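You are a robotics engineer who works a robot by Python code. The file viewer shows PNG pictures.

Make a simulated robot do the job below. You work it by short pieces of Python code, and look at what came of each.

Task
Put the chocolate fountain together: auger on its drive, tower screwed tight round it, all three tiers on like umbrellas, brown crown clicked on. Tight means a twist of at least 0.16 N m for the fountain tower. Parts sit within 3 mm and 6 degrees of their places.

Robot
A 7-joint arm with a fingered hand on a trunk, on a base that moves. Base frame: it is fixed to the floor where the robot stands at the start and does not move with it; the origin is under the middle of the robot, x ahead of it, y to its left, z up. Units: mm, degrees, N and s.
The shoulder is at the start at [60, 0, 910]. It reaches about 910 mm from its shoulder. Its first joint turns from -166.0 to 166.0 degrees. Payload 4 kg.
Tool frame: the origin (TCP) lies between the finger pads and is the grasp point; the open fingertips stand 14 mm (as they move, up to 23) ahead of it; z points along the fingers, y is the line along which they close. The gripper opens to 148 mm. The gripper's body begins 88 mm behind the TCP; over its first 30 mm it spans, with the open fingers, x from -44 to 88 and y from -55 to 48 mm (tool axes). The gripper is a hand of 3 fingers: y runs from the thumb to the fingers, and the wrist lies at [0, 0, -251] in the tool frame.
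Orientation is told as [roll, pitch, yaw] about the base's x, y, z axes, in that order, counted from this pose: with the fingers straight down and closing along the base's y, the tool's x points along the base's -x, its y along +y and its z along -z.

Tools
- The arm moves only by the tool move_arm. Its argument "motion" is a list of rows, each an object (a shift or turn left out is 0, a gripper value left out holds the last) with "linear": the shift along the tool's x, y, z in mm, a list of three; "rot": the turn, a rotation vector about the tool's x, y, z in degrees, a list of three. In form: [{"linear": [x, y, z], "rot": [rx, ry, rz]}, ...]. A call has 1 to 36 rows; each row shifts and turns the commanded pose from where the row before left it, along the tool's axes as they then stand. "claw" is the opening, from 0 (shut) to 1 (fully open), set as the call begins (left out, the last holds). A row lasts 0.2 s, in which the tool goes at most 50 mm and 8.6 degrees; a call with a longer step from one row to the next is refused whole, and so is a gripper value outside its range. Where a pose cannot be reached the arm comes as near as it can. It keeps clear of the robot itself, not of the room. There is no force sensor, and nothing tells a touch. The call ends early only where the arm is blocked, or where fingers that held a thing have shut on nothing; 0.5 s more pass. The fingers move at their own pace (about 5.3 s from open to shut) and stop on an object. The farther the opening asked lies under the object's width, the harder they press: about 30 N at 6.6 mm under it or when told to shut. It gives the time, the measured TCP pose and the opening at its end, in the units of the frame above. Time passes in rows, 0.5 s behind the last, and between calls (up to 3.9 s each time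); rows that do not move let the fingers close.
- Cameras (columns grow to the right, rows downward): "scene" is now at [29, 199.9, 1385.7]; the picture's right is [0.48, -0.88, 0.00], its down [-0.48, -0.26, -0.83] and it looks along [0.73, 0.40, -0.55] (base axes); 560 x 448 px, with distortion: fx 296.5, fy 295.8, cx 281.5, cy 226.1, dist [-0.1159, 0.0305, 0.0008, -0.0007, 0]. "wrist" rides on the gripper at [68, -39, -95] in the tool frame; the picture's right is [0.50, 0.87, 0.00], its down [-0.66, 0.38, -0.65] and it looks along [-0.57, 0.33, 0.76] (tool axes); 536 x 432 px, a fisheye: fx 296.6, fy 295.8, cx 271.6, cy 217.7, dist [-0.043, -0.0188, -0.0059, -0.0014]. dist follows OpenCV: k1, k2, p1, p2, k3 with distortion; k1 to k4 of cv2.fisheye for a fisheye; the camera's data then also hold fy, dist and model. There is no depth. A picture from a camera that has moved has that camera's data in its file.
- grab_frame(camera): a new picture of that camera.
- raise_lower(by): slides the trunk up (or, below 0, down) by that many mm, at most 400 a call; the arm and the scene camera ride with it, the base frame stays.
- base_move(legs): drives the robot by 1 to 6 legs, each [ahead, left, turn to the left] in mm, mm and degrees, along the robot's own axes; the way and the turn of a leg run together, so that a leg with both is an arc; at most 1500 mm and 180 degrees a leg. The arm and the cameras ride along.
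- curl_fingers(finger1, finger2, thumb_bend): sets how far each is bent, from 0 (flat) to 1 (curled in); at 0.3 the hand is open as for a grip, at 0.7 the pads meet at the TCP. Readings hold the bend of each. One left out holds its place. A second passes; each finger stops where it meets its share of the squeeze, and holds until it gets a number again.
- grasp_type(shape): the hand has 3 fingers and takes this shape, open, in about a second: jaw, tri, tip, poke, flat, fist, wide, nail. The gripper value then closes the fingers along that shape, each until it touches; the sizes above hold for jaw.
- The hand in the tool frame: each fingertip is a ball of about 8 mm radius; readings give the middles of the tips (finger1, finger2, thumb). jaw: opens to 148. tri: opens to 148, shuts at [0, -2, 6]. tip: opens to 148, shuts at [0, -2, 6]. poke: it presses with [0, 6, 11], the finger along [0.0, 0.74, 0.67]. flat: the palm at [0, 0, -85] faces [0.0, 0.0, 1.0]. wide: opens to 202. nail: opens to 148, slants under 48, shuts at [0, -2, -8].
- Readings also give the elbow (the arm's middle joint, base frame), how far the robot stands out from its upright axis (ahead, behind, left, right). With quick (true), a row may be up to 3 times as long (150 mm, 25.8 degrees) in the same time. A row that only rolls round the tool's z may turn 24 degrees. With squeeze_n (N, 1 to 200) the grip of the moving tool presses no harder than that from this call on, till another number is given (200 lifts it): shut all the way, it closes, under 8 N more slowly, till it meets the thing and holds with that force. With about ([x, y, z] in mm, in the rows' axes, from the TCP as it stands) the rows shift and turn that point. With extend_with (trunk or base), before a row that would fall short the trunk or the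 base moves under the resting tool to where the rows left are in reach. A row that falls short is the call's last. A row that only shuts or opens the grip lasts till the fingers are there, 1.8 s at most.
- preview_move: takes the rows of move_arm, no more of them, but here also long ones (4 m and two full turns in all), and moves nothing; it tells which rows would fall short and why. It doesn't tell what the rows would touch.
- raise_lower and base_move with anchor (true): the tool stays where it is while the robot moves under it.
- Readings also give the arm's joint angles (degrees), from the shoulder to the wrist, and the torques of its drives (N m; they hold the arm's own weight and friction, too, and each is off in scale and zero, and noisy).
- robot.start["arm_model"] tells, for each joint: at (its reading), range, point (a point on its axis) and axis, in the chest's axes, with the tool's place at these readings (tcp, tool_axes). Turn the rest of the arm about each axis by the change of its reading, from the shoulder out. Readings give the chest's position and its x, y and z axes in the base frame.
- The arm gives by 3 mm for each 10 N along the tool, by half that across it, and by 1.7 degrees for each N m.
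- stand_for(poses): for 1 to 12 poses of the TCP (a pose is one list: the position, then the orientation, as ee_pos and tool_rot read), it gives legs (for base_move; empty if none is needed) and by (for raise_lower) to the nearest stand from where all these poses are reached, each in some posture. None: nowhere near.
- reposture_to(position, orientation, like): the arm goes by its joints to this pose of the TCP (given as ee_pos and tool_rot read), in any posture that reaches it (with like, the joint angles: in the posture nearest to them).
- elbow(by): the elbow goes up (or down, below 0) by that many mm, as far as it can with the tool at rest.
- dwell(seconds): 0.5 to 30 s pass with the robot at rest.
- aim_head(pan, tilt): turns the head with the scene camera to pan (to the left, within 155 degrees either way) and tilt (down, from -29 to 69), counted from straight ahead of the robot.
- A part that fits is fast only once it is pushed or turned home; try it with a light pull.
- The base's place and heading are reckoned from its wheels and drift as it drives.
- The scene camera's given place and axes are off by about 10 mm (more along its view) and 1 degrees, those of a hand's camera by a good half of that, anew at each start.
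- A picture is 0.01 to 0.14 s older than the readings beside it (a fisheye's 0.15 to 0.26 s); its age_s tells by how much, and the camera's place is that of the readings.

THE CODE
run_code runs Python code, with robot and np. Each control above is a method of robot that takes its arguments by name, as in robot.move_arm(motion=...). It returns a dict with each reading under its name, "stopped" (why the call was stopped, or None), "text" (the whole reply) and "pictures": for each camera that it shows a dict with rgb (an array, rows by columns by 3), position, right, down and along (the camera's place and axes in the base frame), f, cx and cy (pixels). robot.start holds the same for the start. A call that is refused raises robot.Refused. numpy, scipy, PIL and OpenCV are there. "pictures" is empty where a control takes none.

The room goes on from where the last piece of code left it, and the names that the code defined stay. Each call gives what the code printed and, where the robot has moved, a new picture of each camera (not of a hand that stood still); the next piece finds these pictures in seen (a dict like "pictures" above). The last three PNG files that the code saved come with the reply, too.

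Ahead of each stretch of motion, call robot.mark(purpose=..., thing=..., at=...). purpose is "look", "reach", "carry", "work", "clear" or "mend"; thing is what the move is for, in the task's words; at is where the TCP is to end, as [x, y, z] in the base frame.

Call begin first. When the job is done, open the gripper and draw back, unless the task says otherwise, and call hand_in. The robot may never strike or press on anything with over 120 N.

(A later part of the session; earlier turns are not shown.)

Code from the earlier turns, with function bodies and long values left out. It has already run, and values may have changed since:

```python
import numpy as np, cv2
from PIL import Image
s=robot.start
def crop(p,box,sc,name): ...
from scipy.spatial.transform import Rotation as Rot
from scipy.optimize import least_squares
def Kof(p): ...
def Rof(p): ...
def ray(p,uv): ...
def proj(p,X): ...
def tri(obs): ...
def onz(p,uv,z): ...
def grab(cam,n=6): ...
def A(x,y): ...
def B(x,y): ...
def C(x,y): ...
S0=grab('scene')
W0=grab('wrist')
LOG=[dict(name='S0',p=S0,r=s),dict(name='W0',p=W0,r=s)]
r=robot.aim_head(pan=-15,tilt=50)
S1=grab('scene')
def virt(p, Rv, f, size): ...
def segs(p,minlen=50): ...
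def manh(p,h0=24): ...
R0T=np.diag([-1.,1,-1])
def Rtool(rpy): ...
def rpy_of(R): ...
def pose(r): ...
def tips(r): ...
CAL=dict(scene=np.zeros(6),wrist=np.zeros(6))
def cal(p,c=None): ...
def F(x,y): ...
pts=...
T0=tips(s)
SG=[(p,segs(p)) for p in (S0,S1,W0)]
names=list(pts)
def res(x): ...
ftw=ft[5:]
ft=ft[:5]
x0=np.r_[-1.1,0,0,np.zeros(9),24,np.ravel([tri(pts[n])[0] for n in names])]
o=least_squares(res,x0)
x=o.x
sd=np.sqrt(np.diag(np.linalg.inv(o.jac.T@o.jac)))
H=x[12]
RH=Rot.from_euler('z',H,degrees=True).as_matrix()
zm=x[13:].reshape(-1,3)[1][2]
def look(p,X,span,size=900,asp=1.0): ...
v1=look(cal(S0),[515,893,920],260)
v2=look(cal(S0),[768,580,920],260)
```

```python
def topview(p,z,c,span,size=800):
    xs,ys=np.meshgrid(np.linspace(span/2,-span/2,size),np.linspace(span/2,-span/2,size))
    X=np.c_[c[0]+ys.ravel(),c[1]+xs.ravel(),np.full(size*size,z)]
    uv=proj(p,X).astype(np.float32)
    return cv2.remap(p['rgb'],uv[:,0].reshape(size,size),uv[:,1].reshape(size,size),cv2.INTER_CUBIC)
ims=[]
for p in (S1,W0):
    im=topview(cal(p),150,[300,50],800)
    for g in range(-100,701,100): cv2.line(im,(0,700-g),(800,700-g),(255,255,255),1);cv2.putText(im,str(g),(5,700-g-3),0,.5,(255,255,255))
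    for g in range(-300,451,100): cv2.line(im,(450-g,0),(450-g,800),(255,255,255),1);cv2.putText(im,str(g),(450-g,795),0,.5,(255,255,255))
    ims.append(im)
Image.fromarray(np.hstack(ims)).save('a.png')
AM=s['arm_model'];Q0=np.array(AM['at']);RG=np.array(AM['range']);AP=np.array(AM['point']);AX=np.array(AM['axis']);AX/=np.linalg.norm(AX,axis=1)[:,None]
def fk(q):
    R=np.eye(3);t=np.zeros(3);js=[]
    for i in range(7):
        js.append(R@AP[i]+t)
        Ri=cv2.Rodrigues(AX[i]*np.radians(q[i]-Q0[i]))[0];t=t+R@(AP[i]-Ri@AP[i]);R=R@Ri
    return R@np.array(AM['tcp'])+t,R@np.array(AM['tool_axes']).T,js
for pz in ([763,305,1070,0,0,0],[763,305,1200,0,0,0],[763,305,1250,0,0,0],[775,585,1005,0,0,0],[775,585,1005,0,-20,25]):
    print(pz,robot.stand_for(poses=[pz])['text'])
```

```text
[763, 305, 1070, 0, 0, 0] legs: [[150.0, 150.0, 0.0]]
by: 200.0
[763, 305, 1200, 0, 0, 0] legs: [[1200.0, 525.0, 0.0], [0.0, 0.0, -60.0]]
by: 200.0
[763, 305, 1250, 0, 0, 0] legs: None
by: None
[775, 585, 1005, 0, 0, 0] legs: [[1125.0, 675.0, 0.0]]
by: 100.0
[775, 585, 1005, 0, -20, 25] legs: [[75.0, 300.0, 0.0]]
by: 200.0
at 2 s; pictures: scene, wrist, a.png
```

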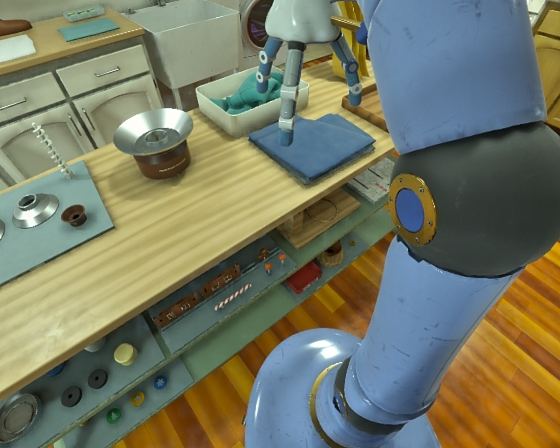

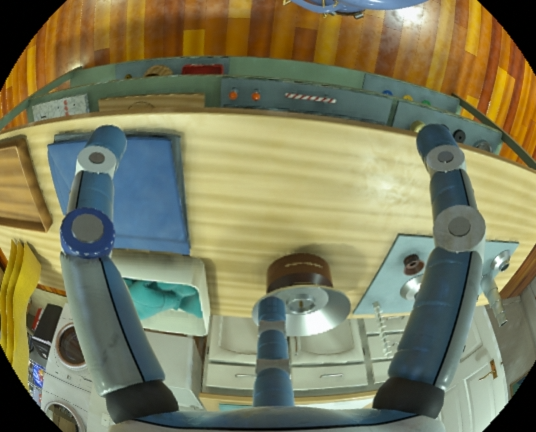

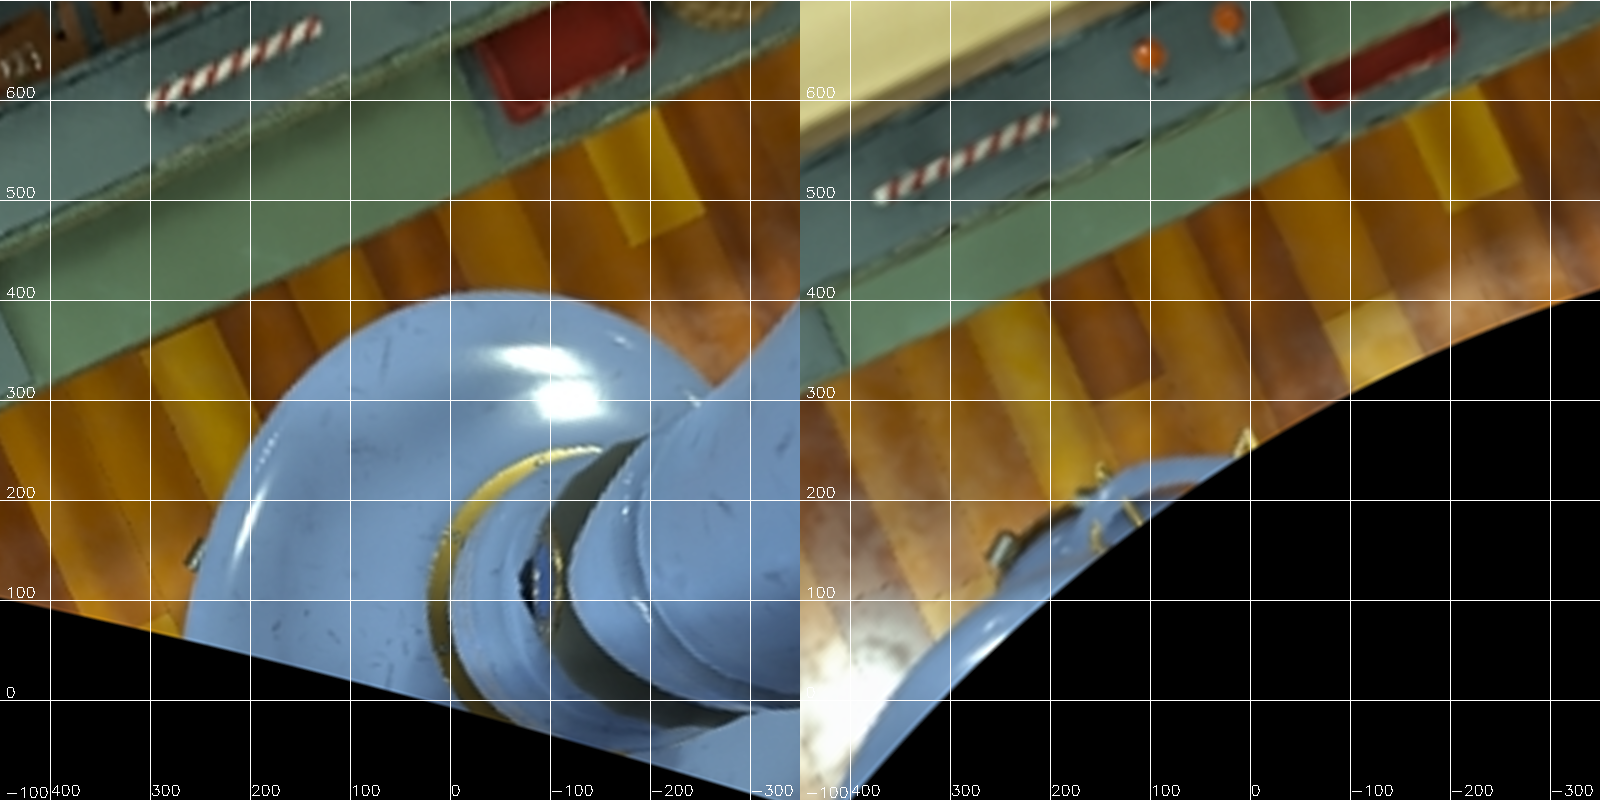

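```python
from scipy.spatial.transform import Slerp
from scipy.interpolate import PchipInterpolator
last=r
def brief(r):
    print({k:r[k] for k in ('stopped','time','ee_pos','tool_rot','gripper_width','bend','fingertips','joint angles','joint torques','robot x, y, heading','chest position','stands out') if k in r})
def rows_from(poses,P,R):
    rows=[]
    for P2,R2 in poses:
        rows.append(dict(linear=[float(a) for a in R.T@(P2-P)],rot=[float(a) for a in np.degrees(Rot.from_matrix(R.T@R2).as_rotvec())]));P,R=P2,R2
    return rows
def path(P,R,wps,v=40,w=7.5):
    Ps=[P]+[np.array(a,float) for a,b in wps];Rs=[R]
    for a,b in wps: Rs.append(Rs[-1] if b is None else b)
    c=[max(np.linalg.norm(Ps[i+1]-Ps[i])/v,np.degrees(Rot.from_matrix(Rs[i].T@Rs[i+1]).magnitude())/w,1e-3) for i in range(len(wps))]
    t=np.r_[0,np.cumsum(c)];fp=PchipInterpolator(t,np.array(Ps));fr=Slerp(t,Rot.from_matrix(Rs))
    n=int(np.ceil(t[-1]))+(1 if t[-1]>1 else 0)
    while True:
        sp=np.minimum(1,np.minimum(np.arange(1,n+1),np.arange(n,0,-1))/2.5);u=np.minimum(np.cumsum(sp)/sp.sum(),1)*t[-1]
        ps=[(fp(a),fr(a).as_matrix()) for a in u];rows=rows_from(ps,P,R)
        if max(np.linalg.norm(q['linear']) for q in rows)<min(49.5,v*1.25) and max(np.linalg.norm(q['rot']) for q in rows)<min(8.5,w*1.2): return rows
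        n+=1
def go(wps,v=40,w=7.5,dry=False,**kw):
    global last
    rows=path(*pose(last),wps,v,w)
    if dry: print(len(rows),robot.preview_move(motion=rows[:36])['text']);return
    for i in range(0,len(rows),36):
        last=robot.move_arm(motion=rows[i:i+36],**kw)
        if last['stopped']: break
    brief(last);return last
STAND=0
for e in LOG: e['stand']=0
PIC={e['name']:e for e in LOG}
def snap(name,cam='wrist',n=6):
    p=grab(cam,n);PIC[name]=dict(name=name,p=p,r=last,stand=STAND);return p
def UV(u,v,z=0): return RH@np.array([u,v,z],float)
tgt=[470,30,1152]
robot.mark(purpose='reach',thing='auger',at=tgt)
go([(tgt,Rtool([0,0,60]))],claw=0.45)
W1=snap('W1');crop(W1,(0,0,536,432),2.5,'a.png')
```

```text
{'stopped': None, 'time': 3.4, 'ee_pos': [450.9, 27.4, 1150.4], 'tool_rot': [-0.3, -0.2, 44.6], 'gripper_width': 62.3, 'bend': [0.57, 0.57, 0.51], 'fingertips': [[27.9, 16.2, 3.3], [-28.4, 15.4, 3.6], [-0.1, -41.3, 5.1]], 'joint angles': [-3.7, 13.5, 0.5, 50.8, -0.2, 115.3, -130.6], 'joint torques': [0.24, -10.83, -0.1, -4.87, -0.07, -0.08, 0.07], 'robot x, y, heading': [1.8, 1.9, -0.1], 'chest position': [-0.3, 0.2, 909.1], 'stands out': [512.0, 285.0, 321.0, 261.0]}
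at 3 s; pictures: scene, wrist, a.png
```

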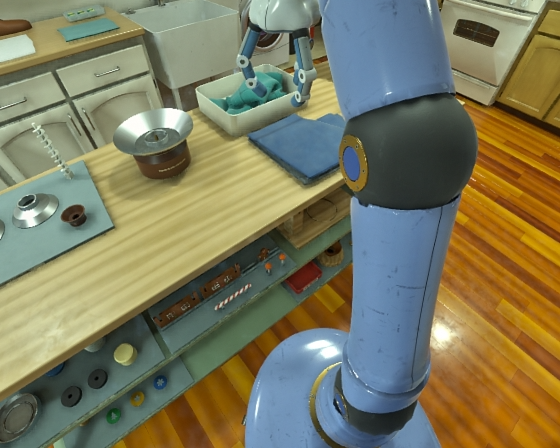

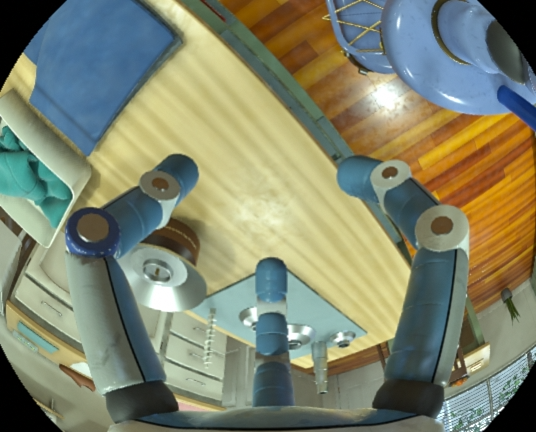

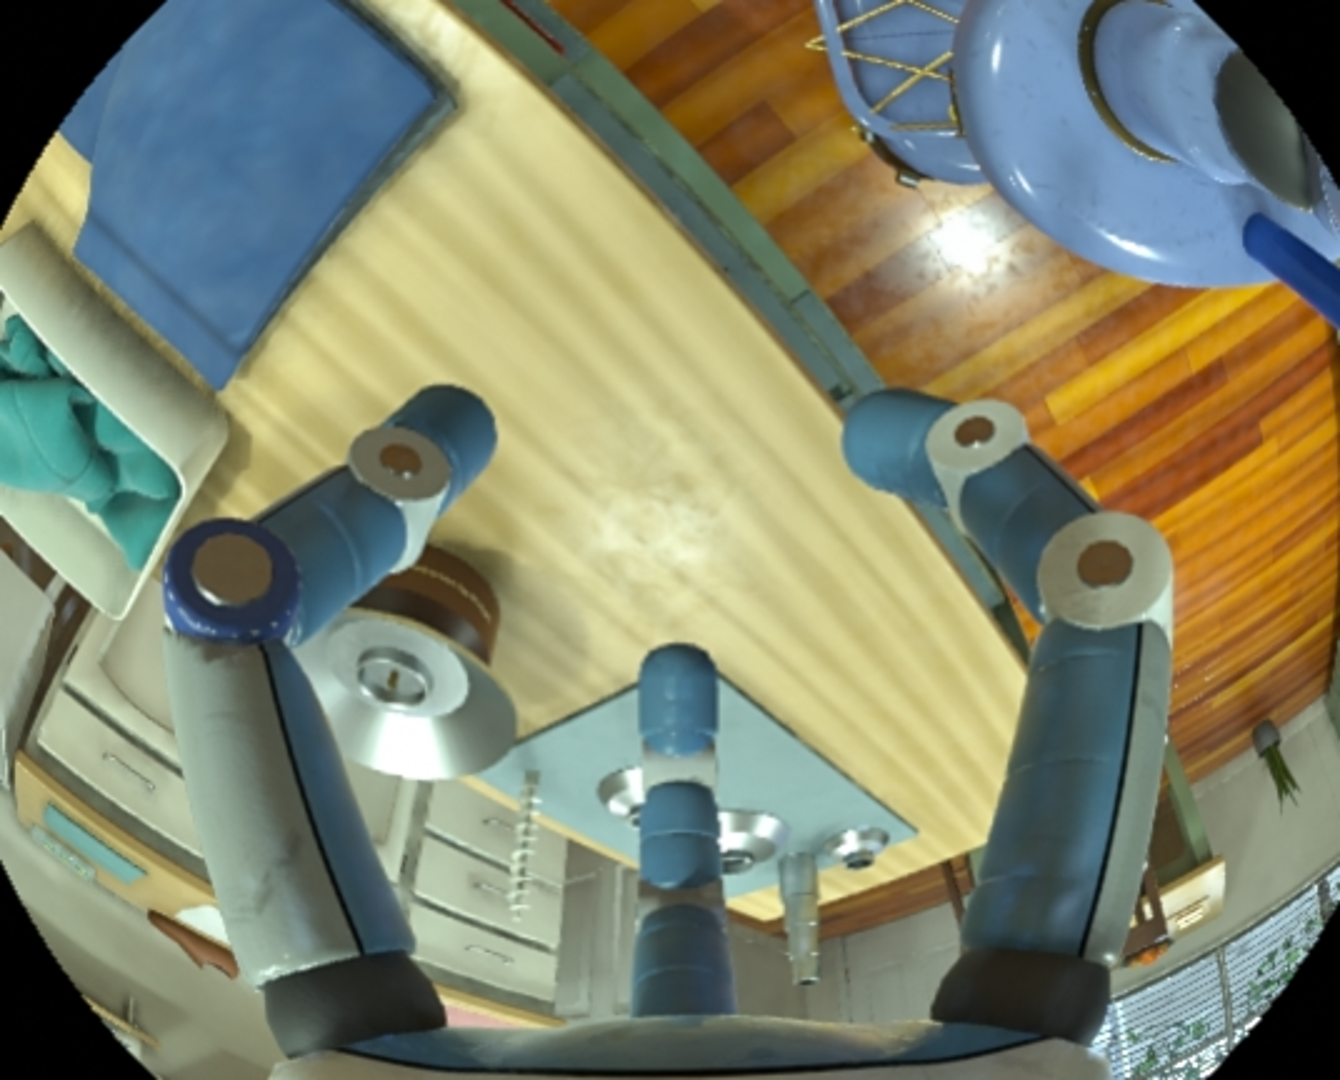

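```python
print(last['text'])
g=robot.grab_frame(camera='wrist');print(g['text'])
S2=snap('S2','scene')
print('gold',tri([(cal(W1),F(808,44)),(cal(W0),F(712,9))]),tri([(cal(W1),F(857,131)),(cal(W0),F(812,40))]))
print('wheel',tri([(cal(S1),F(609,1052)),(cal(W0),F(895,38)),(cal(W1),F(908,180))]))
print('pin',tri([(cal(p),uv) for p,uv in pts['pin']]+[(cal(W1),F(392,686))]))
ims=[]
for z in (250,650):
  row=[]
  for p in (S2,W1):
    im=topview(cal(p),z,[300,50],800)
    for g in range(-100,701,100): cv2.line(im,(0,700-g),(800,700-g),(255,255,255),1);cv2.putText(im,str(g),(5,700-g-3),0,.5,(255,255,255))
    for g in range(-300,451,100): cv2.line(im,(450-g,0),(450-g,800),(255,255,255),1);cv2.putText(im,str(g),(450-g,795),0,.5,(255,255,255))
    row.append(im)
  ims.append(np.hstack(row))
Image.fromarray(ims[0]).save('a.png');Image.fromarray(ims[1]).save('b.png')
```

```text
time: 3.4
ee_pos: [450.9, 27.4, 1150.4]
tool_rot: [-0.3, -0.2, 44.6]
gripper_width: 62.3
shape: jaw
bend: [0.57, 0.57, 0.51]
fingertips: [[27.9, 16.2, 3.3], [-28.4, 15.4, 3.6], [-0.1, -41.3, 5.1]]
joint angles: [-3.7, 13.5, 0.5, 50.8, -0.2, 115.3, -130.6]
joint torques: [0.24, -10.83, -0.1, -4.87, -0.07, -0.08, 0.07]
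elbow: [174.5, 7.9, 1228.5]
out of reach, approached as far as the arm can: row 7 (row 7: joint 6 at its end (1 is at the shoulder); short by 8.0 mm and 5.0 degrees)
joints allow a turn about the tool's z of: [300.0, -40.0]
trunk travel left (down, up): [-345.0, 245.0]
robot x, y, heading: [1.8, 1.9, -0.1]
stands out: [512.0, 285.0, 321.0, 261.0]
chest position: [-0.3, 0.2, 909.1]
chest axes: [[1.0, 0.0, 0.0], [0.0, 1.0, -0.0001], [0.0, 0.0001, 1.0]]
head pan, tilt: [-14.9, 50.1]
taken
gold (array([268.54,   1.14, 235.08]), [array([ 0., -0.]), array([0., 0.])]) (array([241.48, 127.99, 289.12]), [array([ 0. , -0.6]), array([0.4, 0.4])])
wheel (array([145.22, 255.9 , 121.96]), [array([1.2, 0.2]), array([1. , 0.7]), array([-0.4, -0. ])])
pin (array([759.89, 304.36, 917.62]), [array([ 0.4, -0. ]), array([ 0.6, -0.6]), array([0.1, 0.5]), array([-0.8,  0.8])])
at 3 s; pictures: a.png, b.png
```

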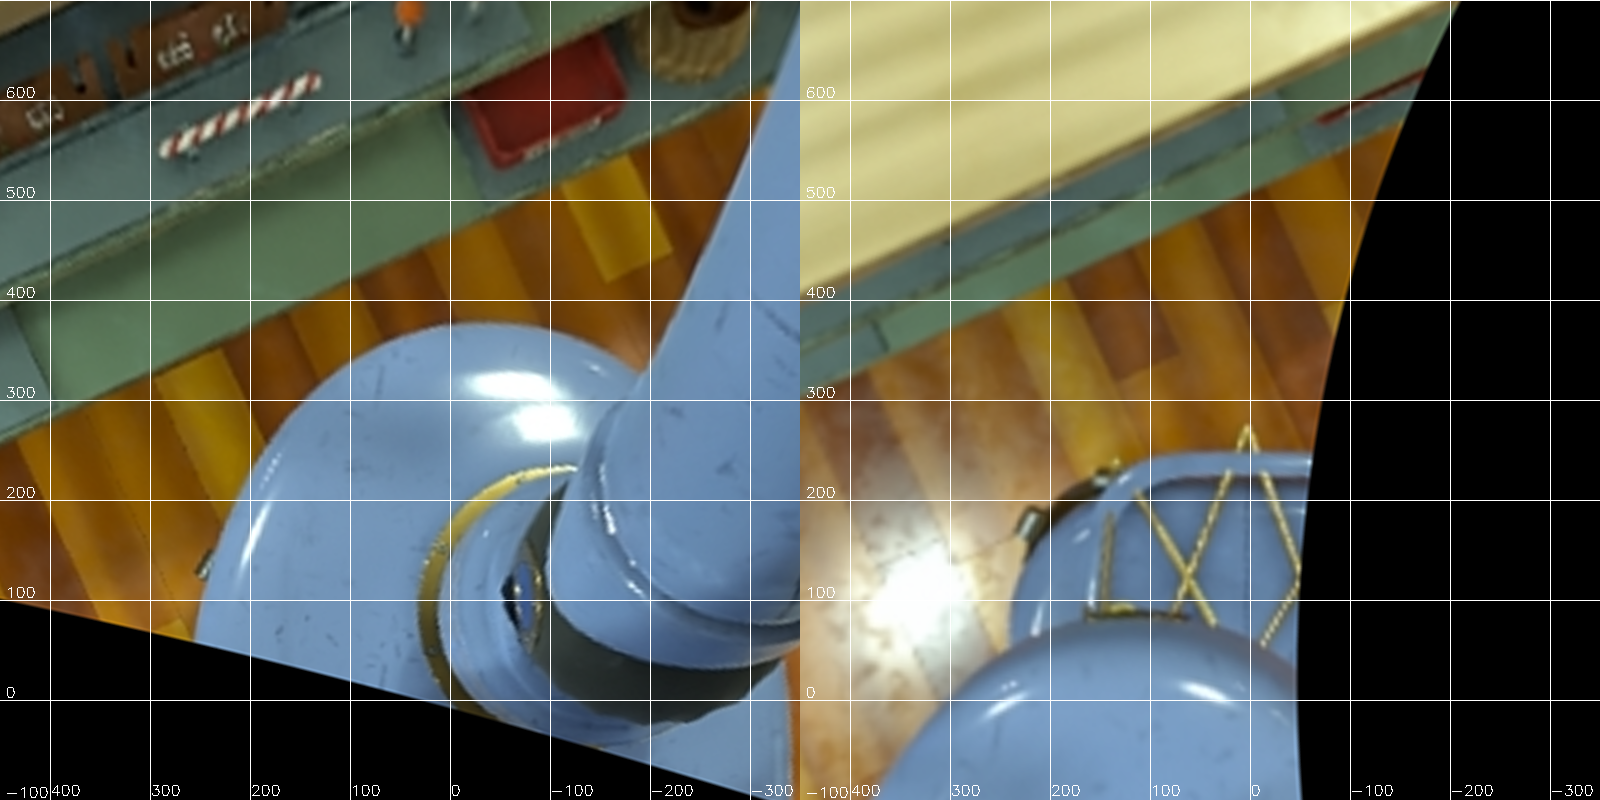

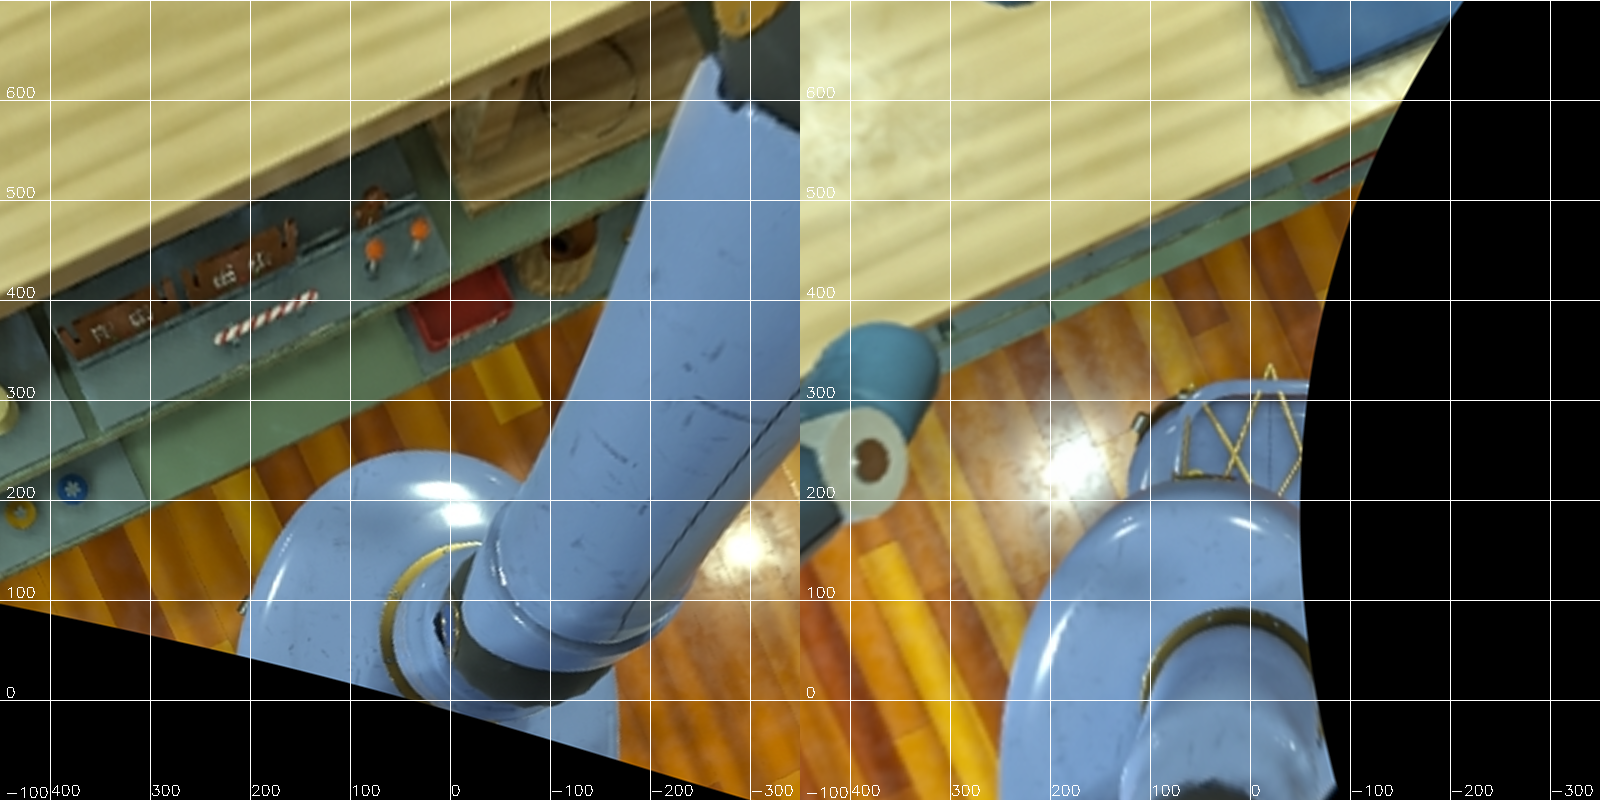

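```python
def leg_to(x,y,h):
    x0,y0,h0=last['robot x, y, heading'];th=np.radians(h-h0)
    d=Rot.from_euler('z',-np.radians(h0)-th/2).apply([x-x0,y-y0,0])/np.sinc(th/2/np.pi)
    return [float(d[0]),float(d[1]),float(h-h0)]
b=UV(130,190);lg=leg_to(b[0],b[1],H);print(b,lg)
robot.mark(purpose='reach',thing='auger',at=list(UV(580,215,1150)))
last=robot.base_move(legs=[lg]);STAND+=1;brief(last)
print(np.r_[last['robot x, y, heading'][:2],0]@RH)
last=robot.aim_head(pan=-5,tilt=36)
S3=snap('S3','scene');W3=snap('W3')
crop(S3,(0,0,560,448),2.5,'a.png');crop(W3,(0,0,536,432),2.5,'b.png')
```

```text
[ 38.74 226.93   0.  ] [84.67684263802826, 213.6679369577393, 24.792797025091016]
{'stopped': None, 'time': 5.4, 'ee_pos': [436.3, 431.0, 1149.8], 'tool_rot': [-0.3, -0.3, 69.1], 'gripper_width': 66.3, 'bend': [0.52, 0.52, 0.52], 'fingertips': [[36.5, 20.2, 6.5], [-35.5, 20.5, 6.1], [-0.2, -41.2, 6.1]], 'joint angles': [-3.7, 13.6, 0.5, 50.8, -0.2, 115.2, -130.5], 'joint torques': [0.23, -10.81, -0.26, -4.84, 0.01, 0.0, -0.02], 'robot x, y, heading': [37.2, 217.1, 24.4], 'chest position': [36.8, 218.7, 908.3], 'stands out': [511.0, 339.0, 321.0, 301.0]}
[124.49 181.71   0.  ]
at 7 s; pictures: scene, wrist, a.png, b.png
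```

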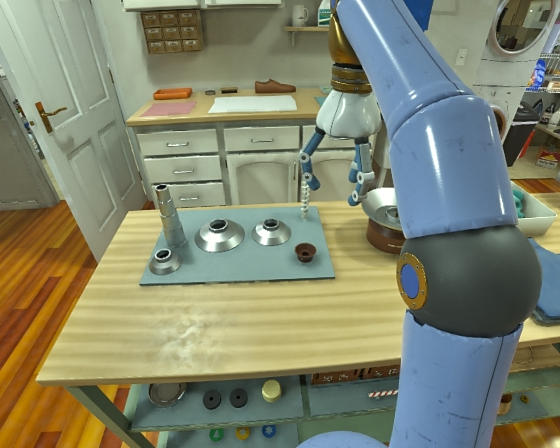

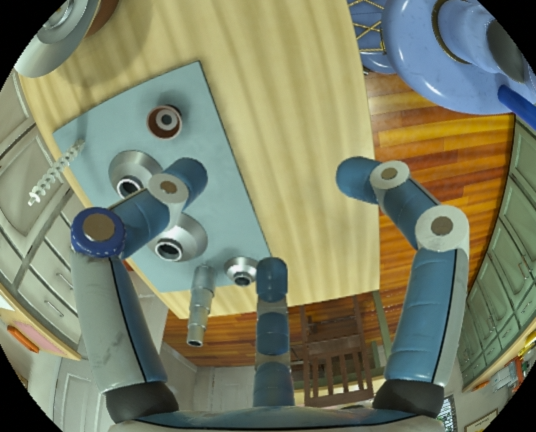

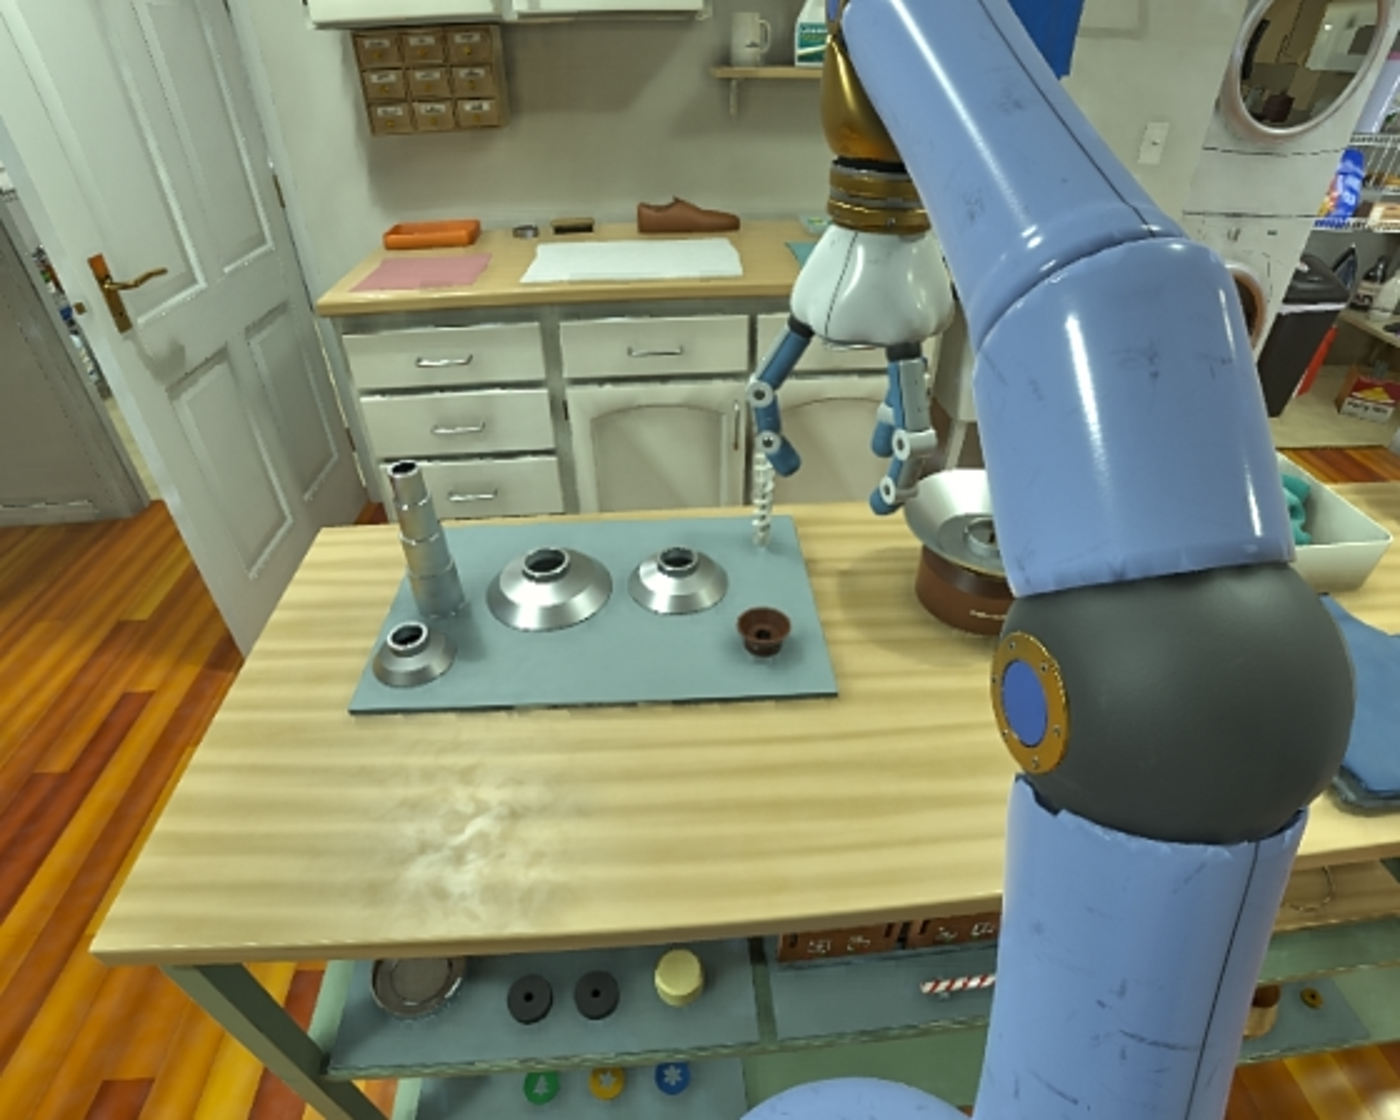

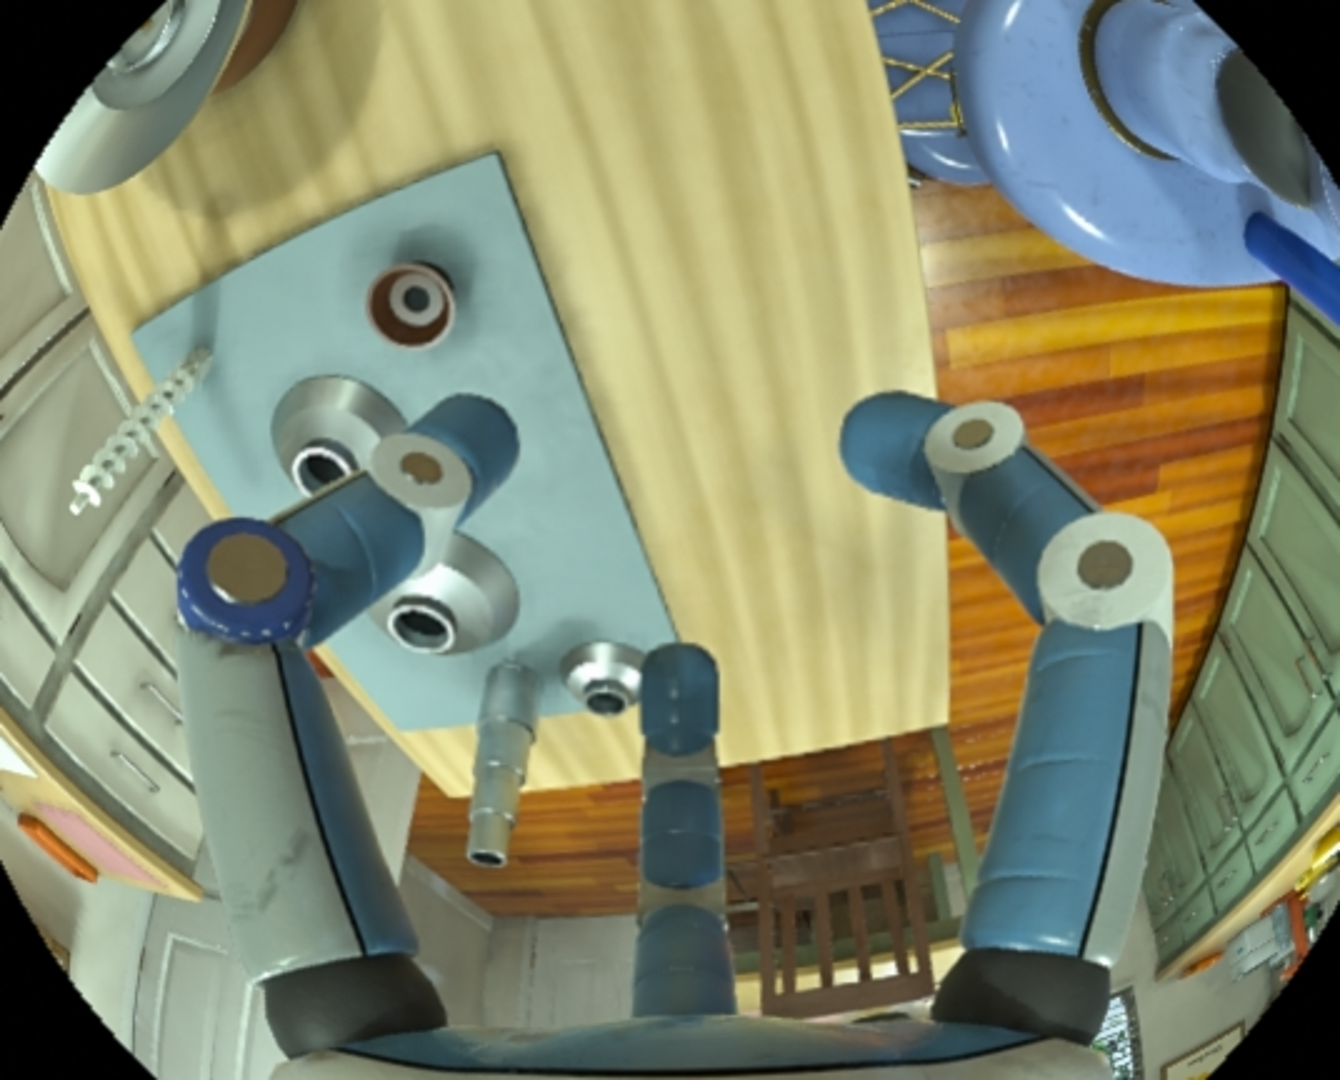

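```python
crop(W3,(10,50,230,220),6,'a.png');crop(W3,(130,200,290,360),7,'b.png');crop(S3,(130,170,345,295),6.5,'c.png')
```

```text
at 7 s; pictures: a.png, b.png, c.png
```

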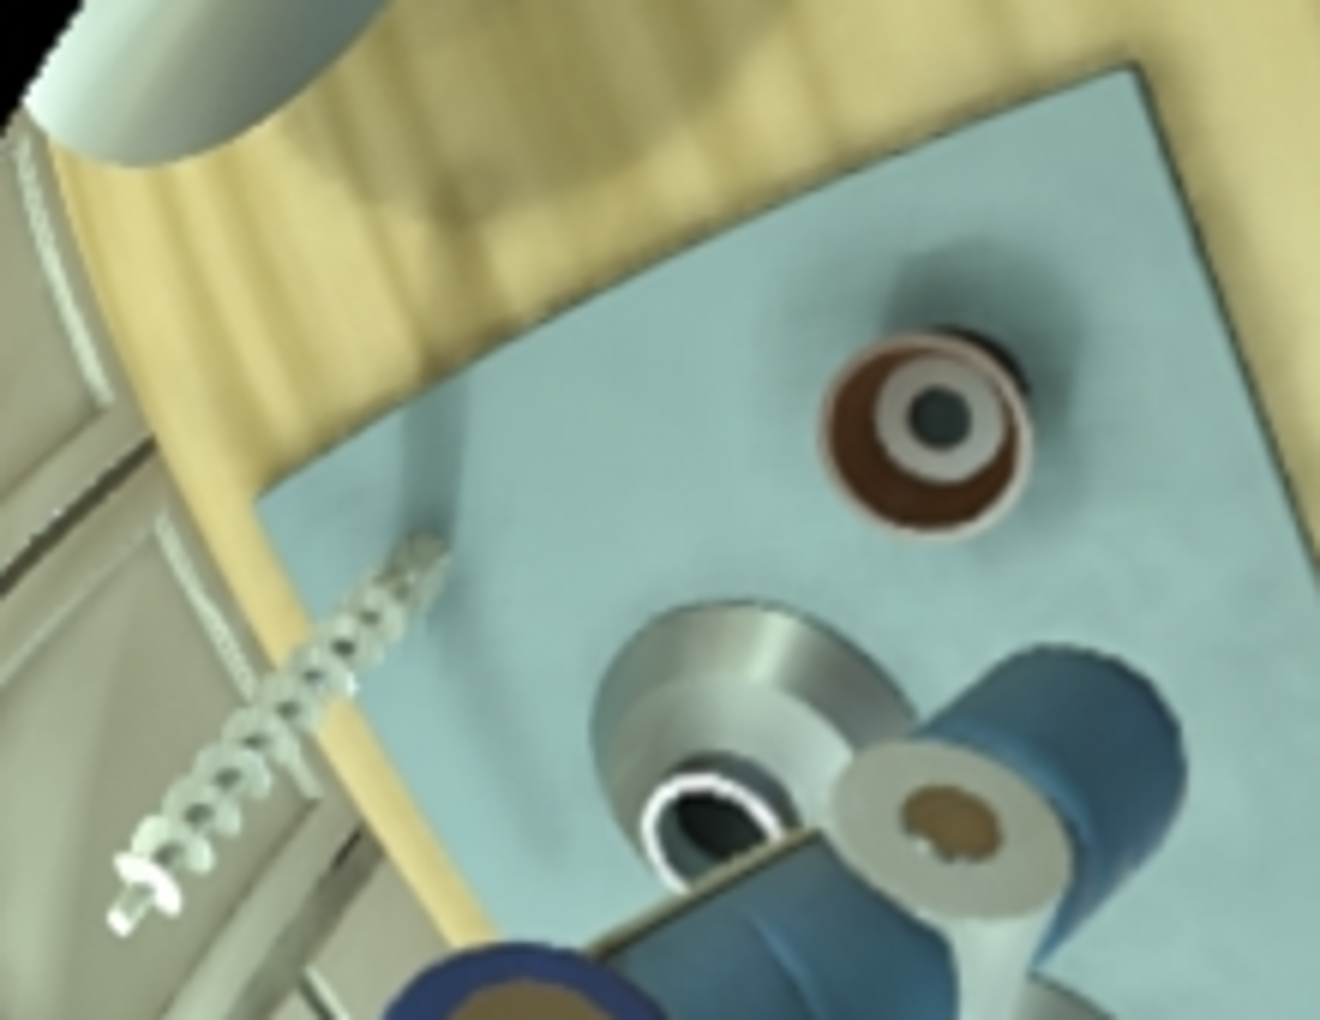

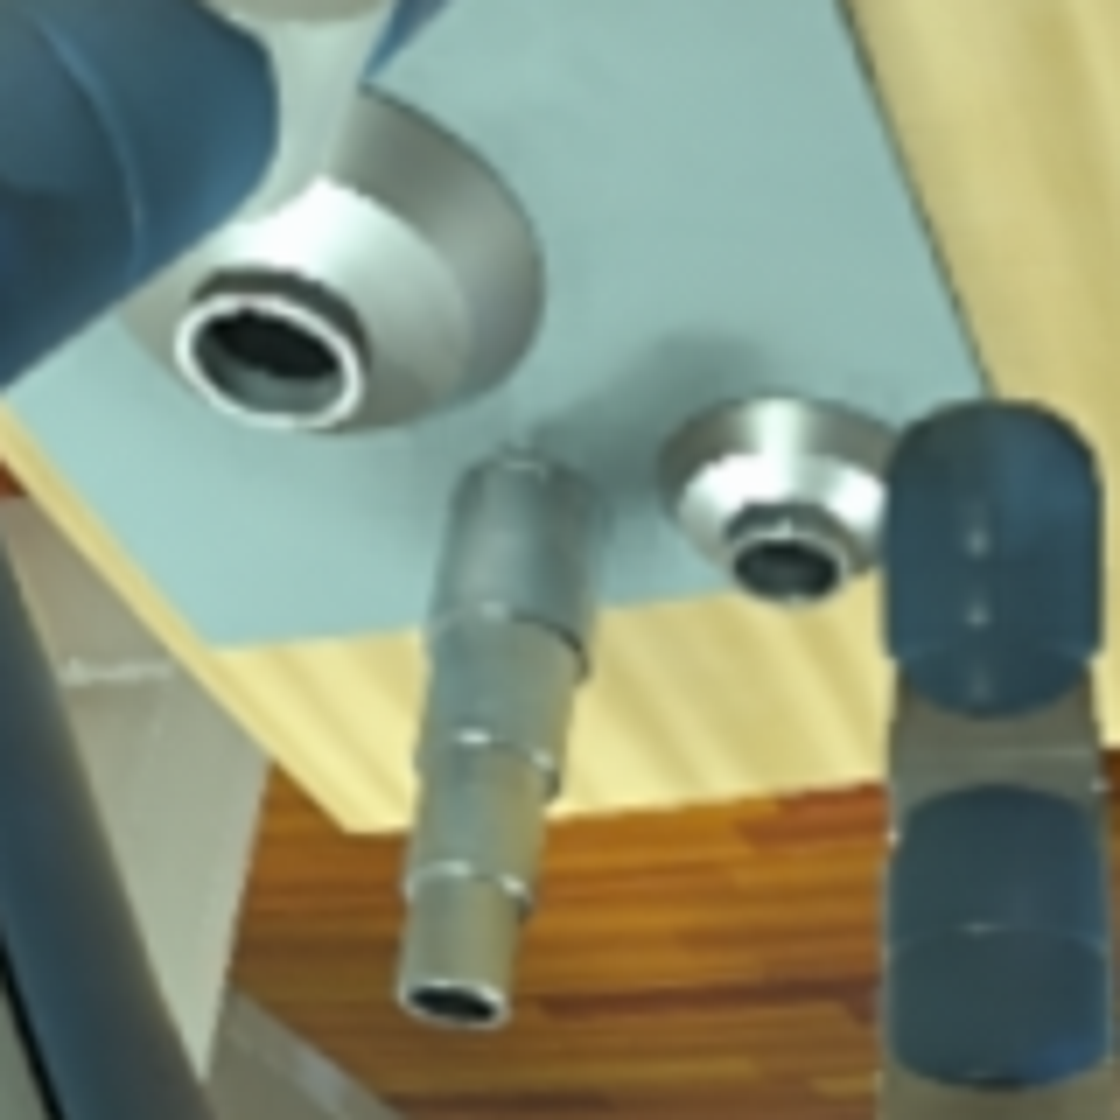

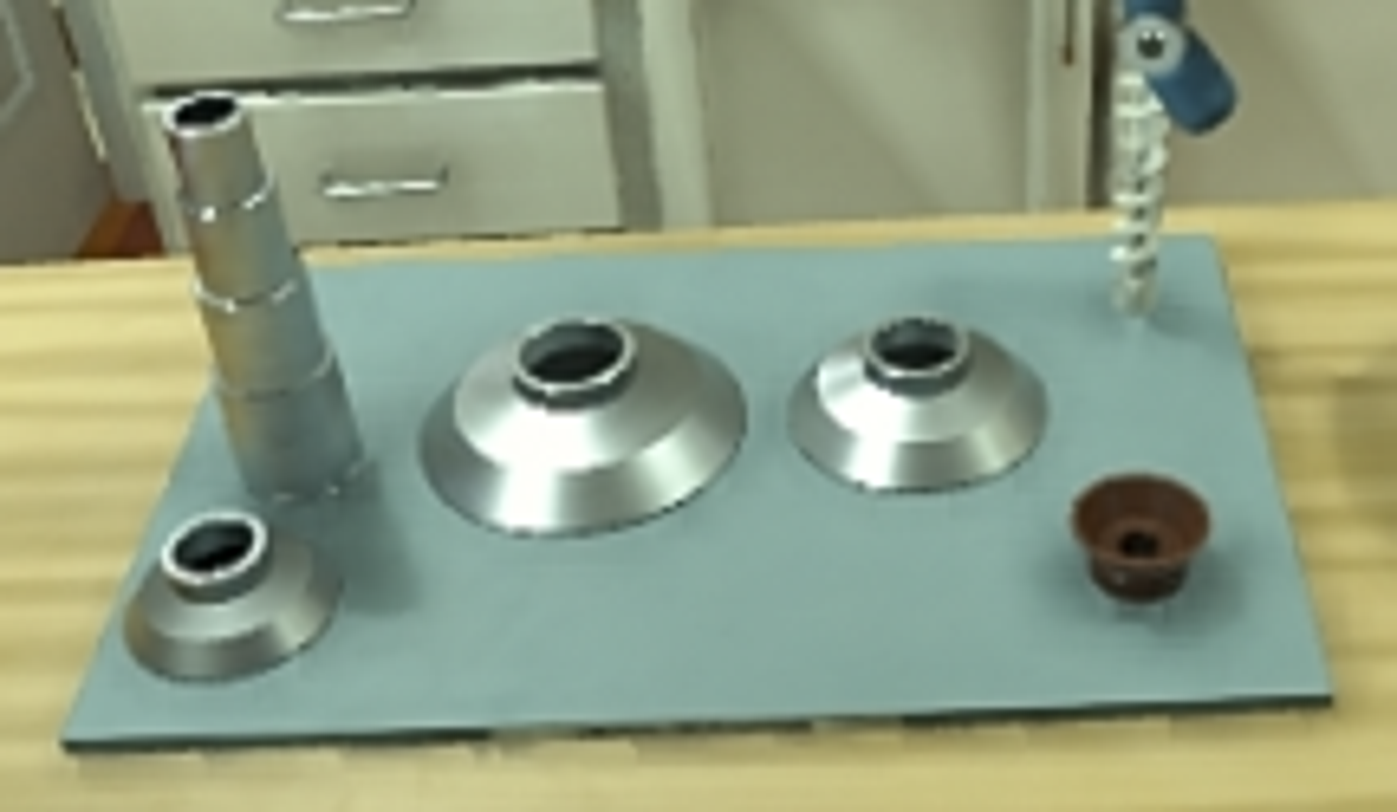

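```python
def Z(x0,y0,sc): return lambda x,y: np.array([x0+x/sc-.5,y0+y/sc-.5])
nm={id(e['p']):k for k,e in PIC.items()}
OBS={n:{nm[id(p)]:uv for p,uv in l} for n,l in pts.items()}
FT=[(nm[id(p)],uv,X) for p,uv,X in ft]
def ob(pic,z,**kw):
    for n,xy in kw.items(): OBS.setdefault(n,{})[pic]=z(*xy)
ob('W1',F,pin=(392,686),matfl=(917,832),towt=(806,982),small=(858,861),augt=(517,917),augb=(532,775))
ob('W3',Z(10,50,6),matfr=(1132,68),matbr=(255,503),crown=(940,418),augt=(121,922),augb=(428,556),mid=(714,836))
ob('W3',Z(130,200,7),large=(269,362),small=(786,567),towt=(453,1003),matbl=(210,648),tabbl=(347,833))
ob('S3',Z(130,170,6.5),matfr=(1333,695),matbr=(1213,235),matfl=(62,741),crown=(1138,544),mid=(918,347),large=(574,355),small=(214,546),towt=(205,113),augb=(1134,307))
ob('S0',A,mid=(807,385),large=(517,364));ob('S0',F,tabbl=(355,510),tabfl=(80,829));ob('S3',F,tabfl=(90,950),tabbl=(322,528));ob('W3',F,tabfl=(948,724))
del OBS['cl']
SEG={}
STO={0:np.zeros(3)};PO={};PT={}
def stT(k,so=None):
    so=STO.get(k,np.zeros(3)) if so is None else so
    c=np.array([600,500,0.]);R=cv2.Rodrigues(np.array([0,0,np.radians(so[2])]))[0];return R,c-R@c+[so[0],so[1],0]
def wcam(k,c=None,so=None,po=None):
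    e=PIC[k];p=e['p']
    if 'R' not in e: e['R']=Rof(p)
    if c is None: c=CAL['wrist' if p['model']=='fisheye' else 'scene']
    c=c+(PO.get(k,np.zeros(6)) if po is None else po)
    R,t=stT(e['stand'],so);q=dict(p);q['position']=R@(p['position']+e['R']@c[3:])+t
    q['right'],q['down'],q['along']=(R@e['R']@cv2.Rodrigues(np.radians(c[:3]))[0]).T;return q
def here(X): R,t=stT(STAND);return R.T@(np.array(X,float)-t)
def world(X): R,t=stT(STAND);return R@np.array(X,float)+t
SIG={'augb':1.2,'tabfl':.8,'tabbl':.8}
VERT=[('augb','augt')]
from scipy.sparse import lil_matrix
def BA(show=True):
    global H,RH
    pn=[n for n in OBS if len(OBS[n])>1];ks=[k for k in PIC if any(k in OBS[n] for n in pn)];sts=sorted({PIC[k]['stand'] for k in ks}-{0})
    for st in sts:
        if st not in STO: STO[st]=STO[max(STO)].copy()
    for n in pn:
        if n not in PT: PT[n]=tri([(wcam(k),uv) for k,uv in OBS[n].items()])[0]
    for k in ks:
        if k not in SEG: p=PIC[k]['p'];S=segs(p);S[:,:3]=S[:,:3]@Rof(p);SEG[k]=S
    i1=13+3*len(sts);i2=i1+6*len(ks)
    x=np.r_[CAL['scene'],CAL['wrist'],H,np.ravel([STO[a] for a in sts]),np.ravel([PO.get(k,np.zeros(6)) for k in ks]),np.ravel([PT[n] for n in pn])]
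    def blk(x,j):
        Xs=x[i2:].reshape(-1,3)
        if j==len(ks):
            z=[Xs[pn.index(n)][2] for n in('matfr','matbr','matfl','matbl','augb')]
            return np.r_[x[:6]/[1,1,1,6,6,10],x[6:12]/[.5,.5,.5,3,3,5],(x[13:i1].reshape(-1,3)/[20,20,2]).ravel(),(np.array(z)-np.mean(z))/.5,np.ravel([(Xs[pn.index(a)]-Xs[pn.index(b)])[:2]/.3 for a,b in VERT if a in pn and b in pn])]
        k=ks[j];e=PIC[k];c=x[6:12] if e['p']['model']=='fisheye' else x[:6]
        so=np.zeros(3) if e['stand']==0 else x[13+3*sts.index(e['stand']):][:3];po=x[i1+6*j:][:6]
        q=wcam(k,c,so,po);ii=[i for i,n in enumerate(pn) if k in OBS[n]]
        e1=((proj(q,Xs[ii])-np.array([OBS[pn[i]][k] for i in ii]))/np.array([SIG.get(pn[i],.4) for i in ii])[:,None]).ravel()
        e1=np.sign(e1)*2*np.sqrt(2*(np.sqrt(1+(e1/2)**2)-1))
        S=SEG[k];d=S[:,:3]@Rof(q).T@cv2.Rodrigues(np.array([0,0,np.radians(x[12])]))[0];ee=d[np.arange(len(S)),np.abs(d).argmin(1)]*S[:,3]*300/.3
        R,t=stT(0,so)
        return np.r_[e1,np.sign(ee)*np.sqrt(np.log1p(ee*ee)),po/[.08,.08,.08,.4,.4,.4],np.ravel([proj(q,R@X+t)-uv for kk,uv,X in FT if kk==k])]
    def cols(j):
        if j==len(ks): return list(range(i1))+list(range(i2,len(x)))
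        k=ks[j];e=PIC[k];c=list(range(6,13)) if e['p']['model']=='fisheye' else list(range(6))+[12]
        if e['stand']: c+=[13+3*sts.index(e['stand'])+a for a in range(3)]
        return c+[i1+6*j+a for a in range(6)]+[i2+3*i+a for i,n in enumerate(pn) if k in OBS[n] for a in range(3)]
    for it in range(15):
        Hs=np.eye(len(x))*1e-6;g=np.zeros(len(x))
        for j in range(len(ks)+1):
            f=blk(x,j);c=cols(j);J=[]
            for a in c: y=x.copy();y[a]+=1e-4;J.append((blk(y,j)-f)/1e-4)
            J=np.array(J).T;J[np.abs(J)>500]=0;Hs[np.ix_(c,c)]+=J.T@J;g[c]+=J.T@f
        dx=-np.linalg.solve(Hs,g);x=x+dx*(.5 if it<3 else .9)
        if np.abs(dx).max()<.03: break
    sd=np.sqrt(np.diag(np.linalg.inv(Hs)))
    CAL['scene']=x[:6];CAL['wrist']=x[6:12];H=x[12];RH=Rot.from_euler('z',H,degrees=True).as_matrix()
    for i,a in enumerate(sts): STO[a]=x[13+3*i:][:3]
    for j,k in enumerate(ks): PO[k]=x[i1+6*j:][:6]
    for i,n in enumerate(pn): PT[n]=x[i2+3*i:][:3]
    print('scene',x[:6],sd[:6]);print('wrist',x[6:12],sd[6:12]);print('H',round(H,2),STO)
    for i,n in enumerate(pn):
        if show is True or n in show: print(n,PT[n],PT[n]@RH,sd[i2+3*i:][:3],' '.join('%s:%.1f'%(k,np.linalg.norm(proj(wcam(k),PT[n])-uv)) for k,uv in OBS[n].items()))
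BA()
print('robot uv',world(np.r_[last['robot x, y, heading'][:2],0])@RH)
print('table edge',onz(wcam('W3'),F(900,130),815)@RH)
for z in (100,150,200): print('low shelf',z,onz(wcam('S1'),F(600,872),z)@RH,onz(wcam('W1'),F(700,157),z)@RH)
for z in (440,470,500): print('mid shelf',z,onz(wcam('S3'),F(600,1057),z)@RH,onz(wcam('W0'),F(700,200),z)@RH)
```

```text
Traceback (most recent call last):
  File "code12", line 76, in <module>
    BA()
    ~~^^
  File "code12", line 63, in BA
    f=blk(x,j);c=cols(j);J=[]
  File "code12", line 45, in blk
    z=[Xs[pn.index(n)][2] for n in('matfr','matbr','matfl','matbl','augb')]
          ~~~~~~~~^^^
ValueError: 'matbl' is not in list
at 7 s; pictures: none, as the robot has not moved
```

```python
print(proj(wcam('W1'),onz(wcam('W3'),OBS['matbl']['W3'],821))*2.5+1.25)
crop(W1,(280,310,380,400),10,'a.png')
```

```text
[726.16 900.52]
at 7 s; pictures: a.png
```

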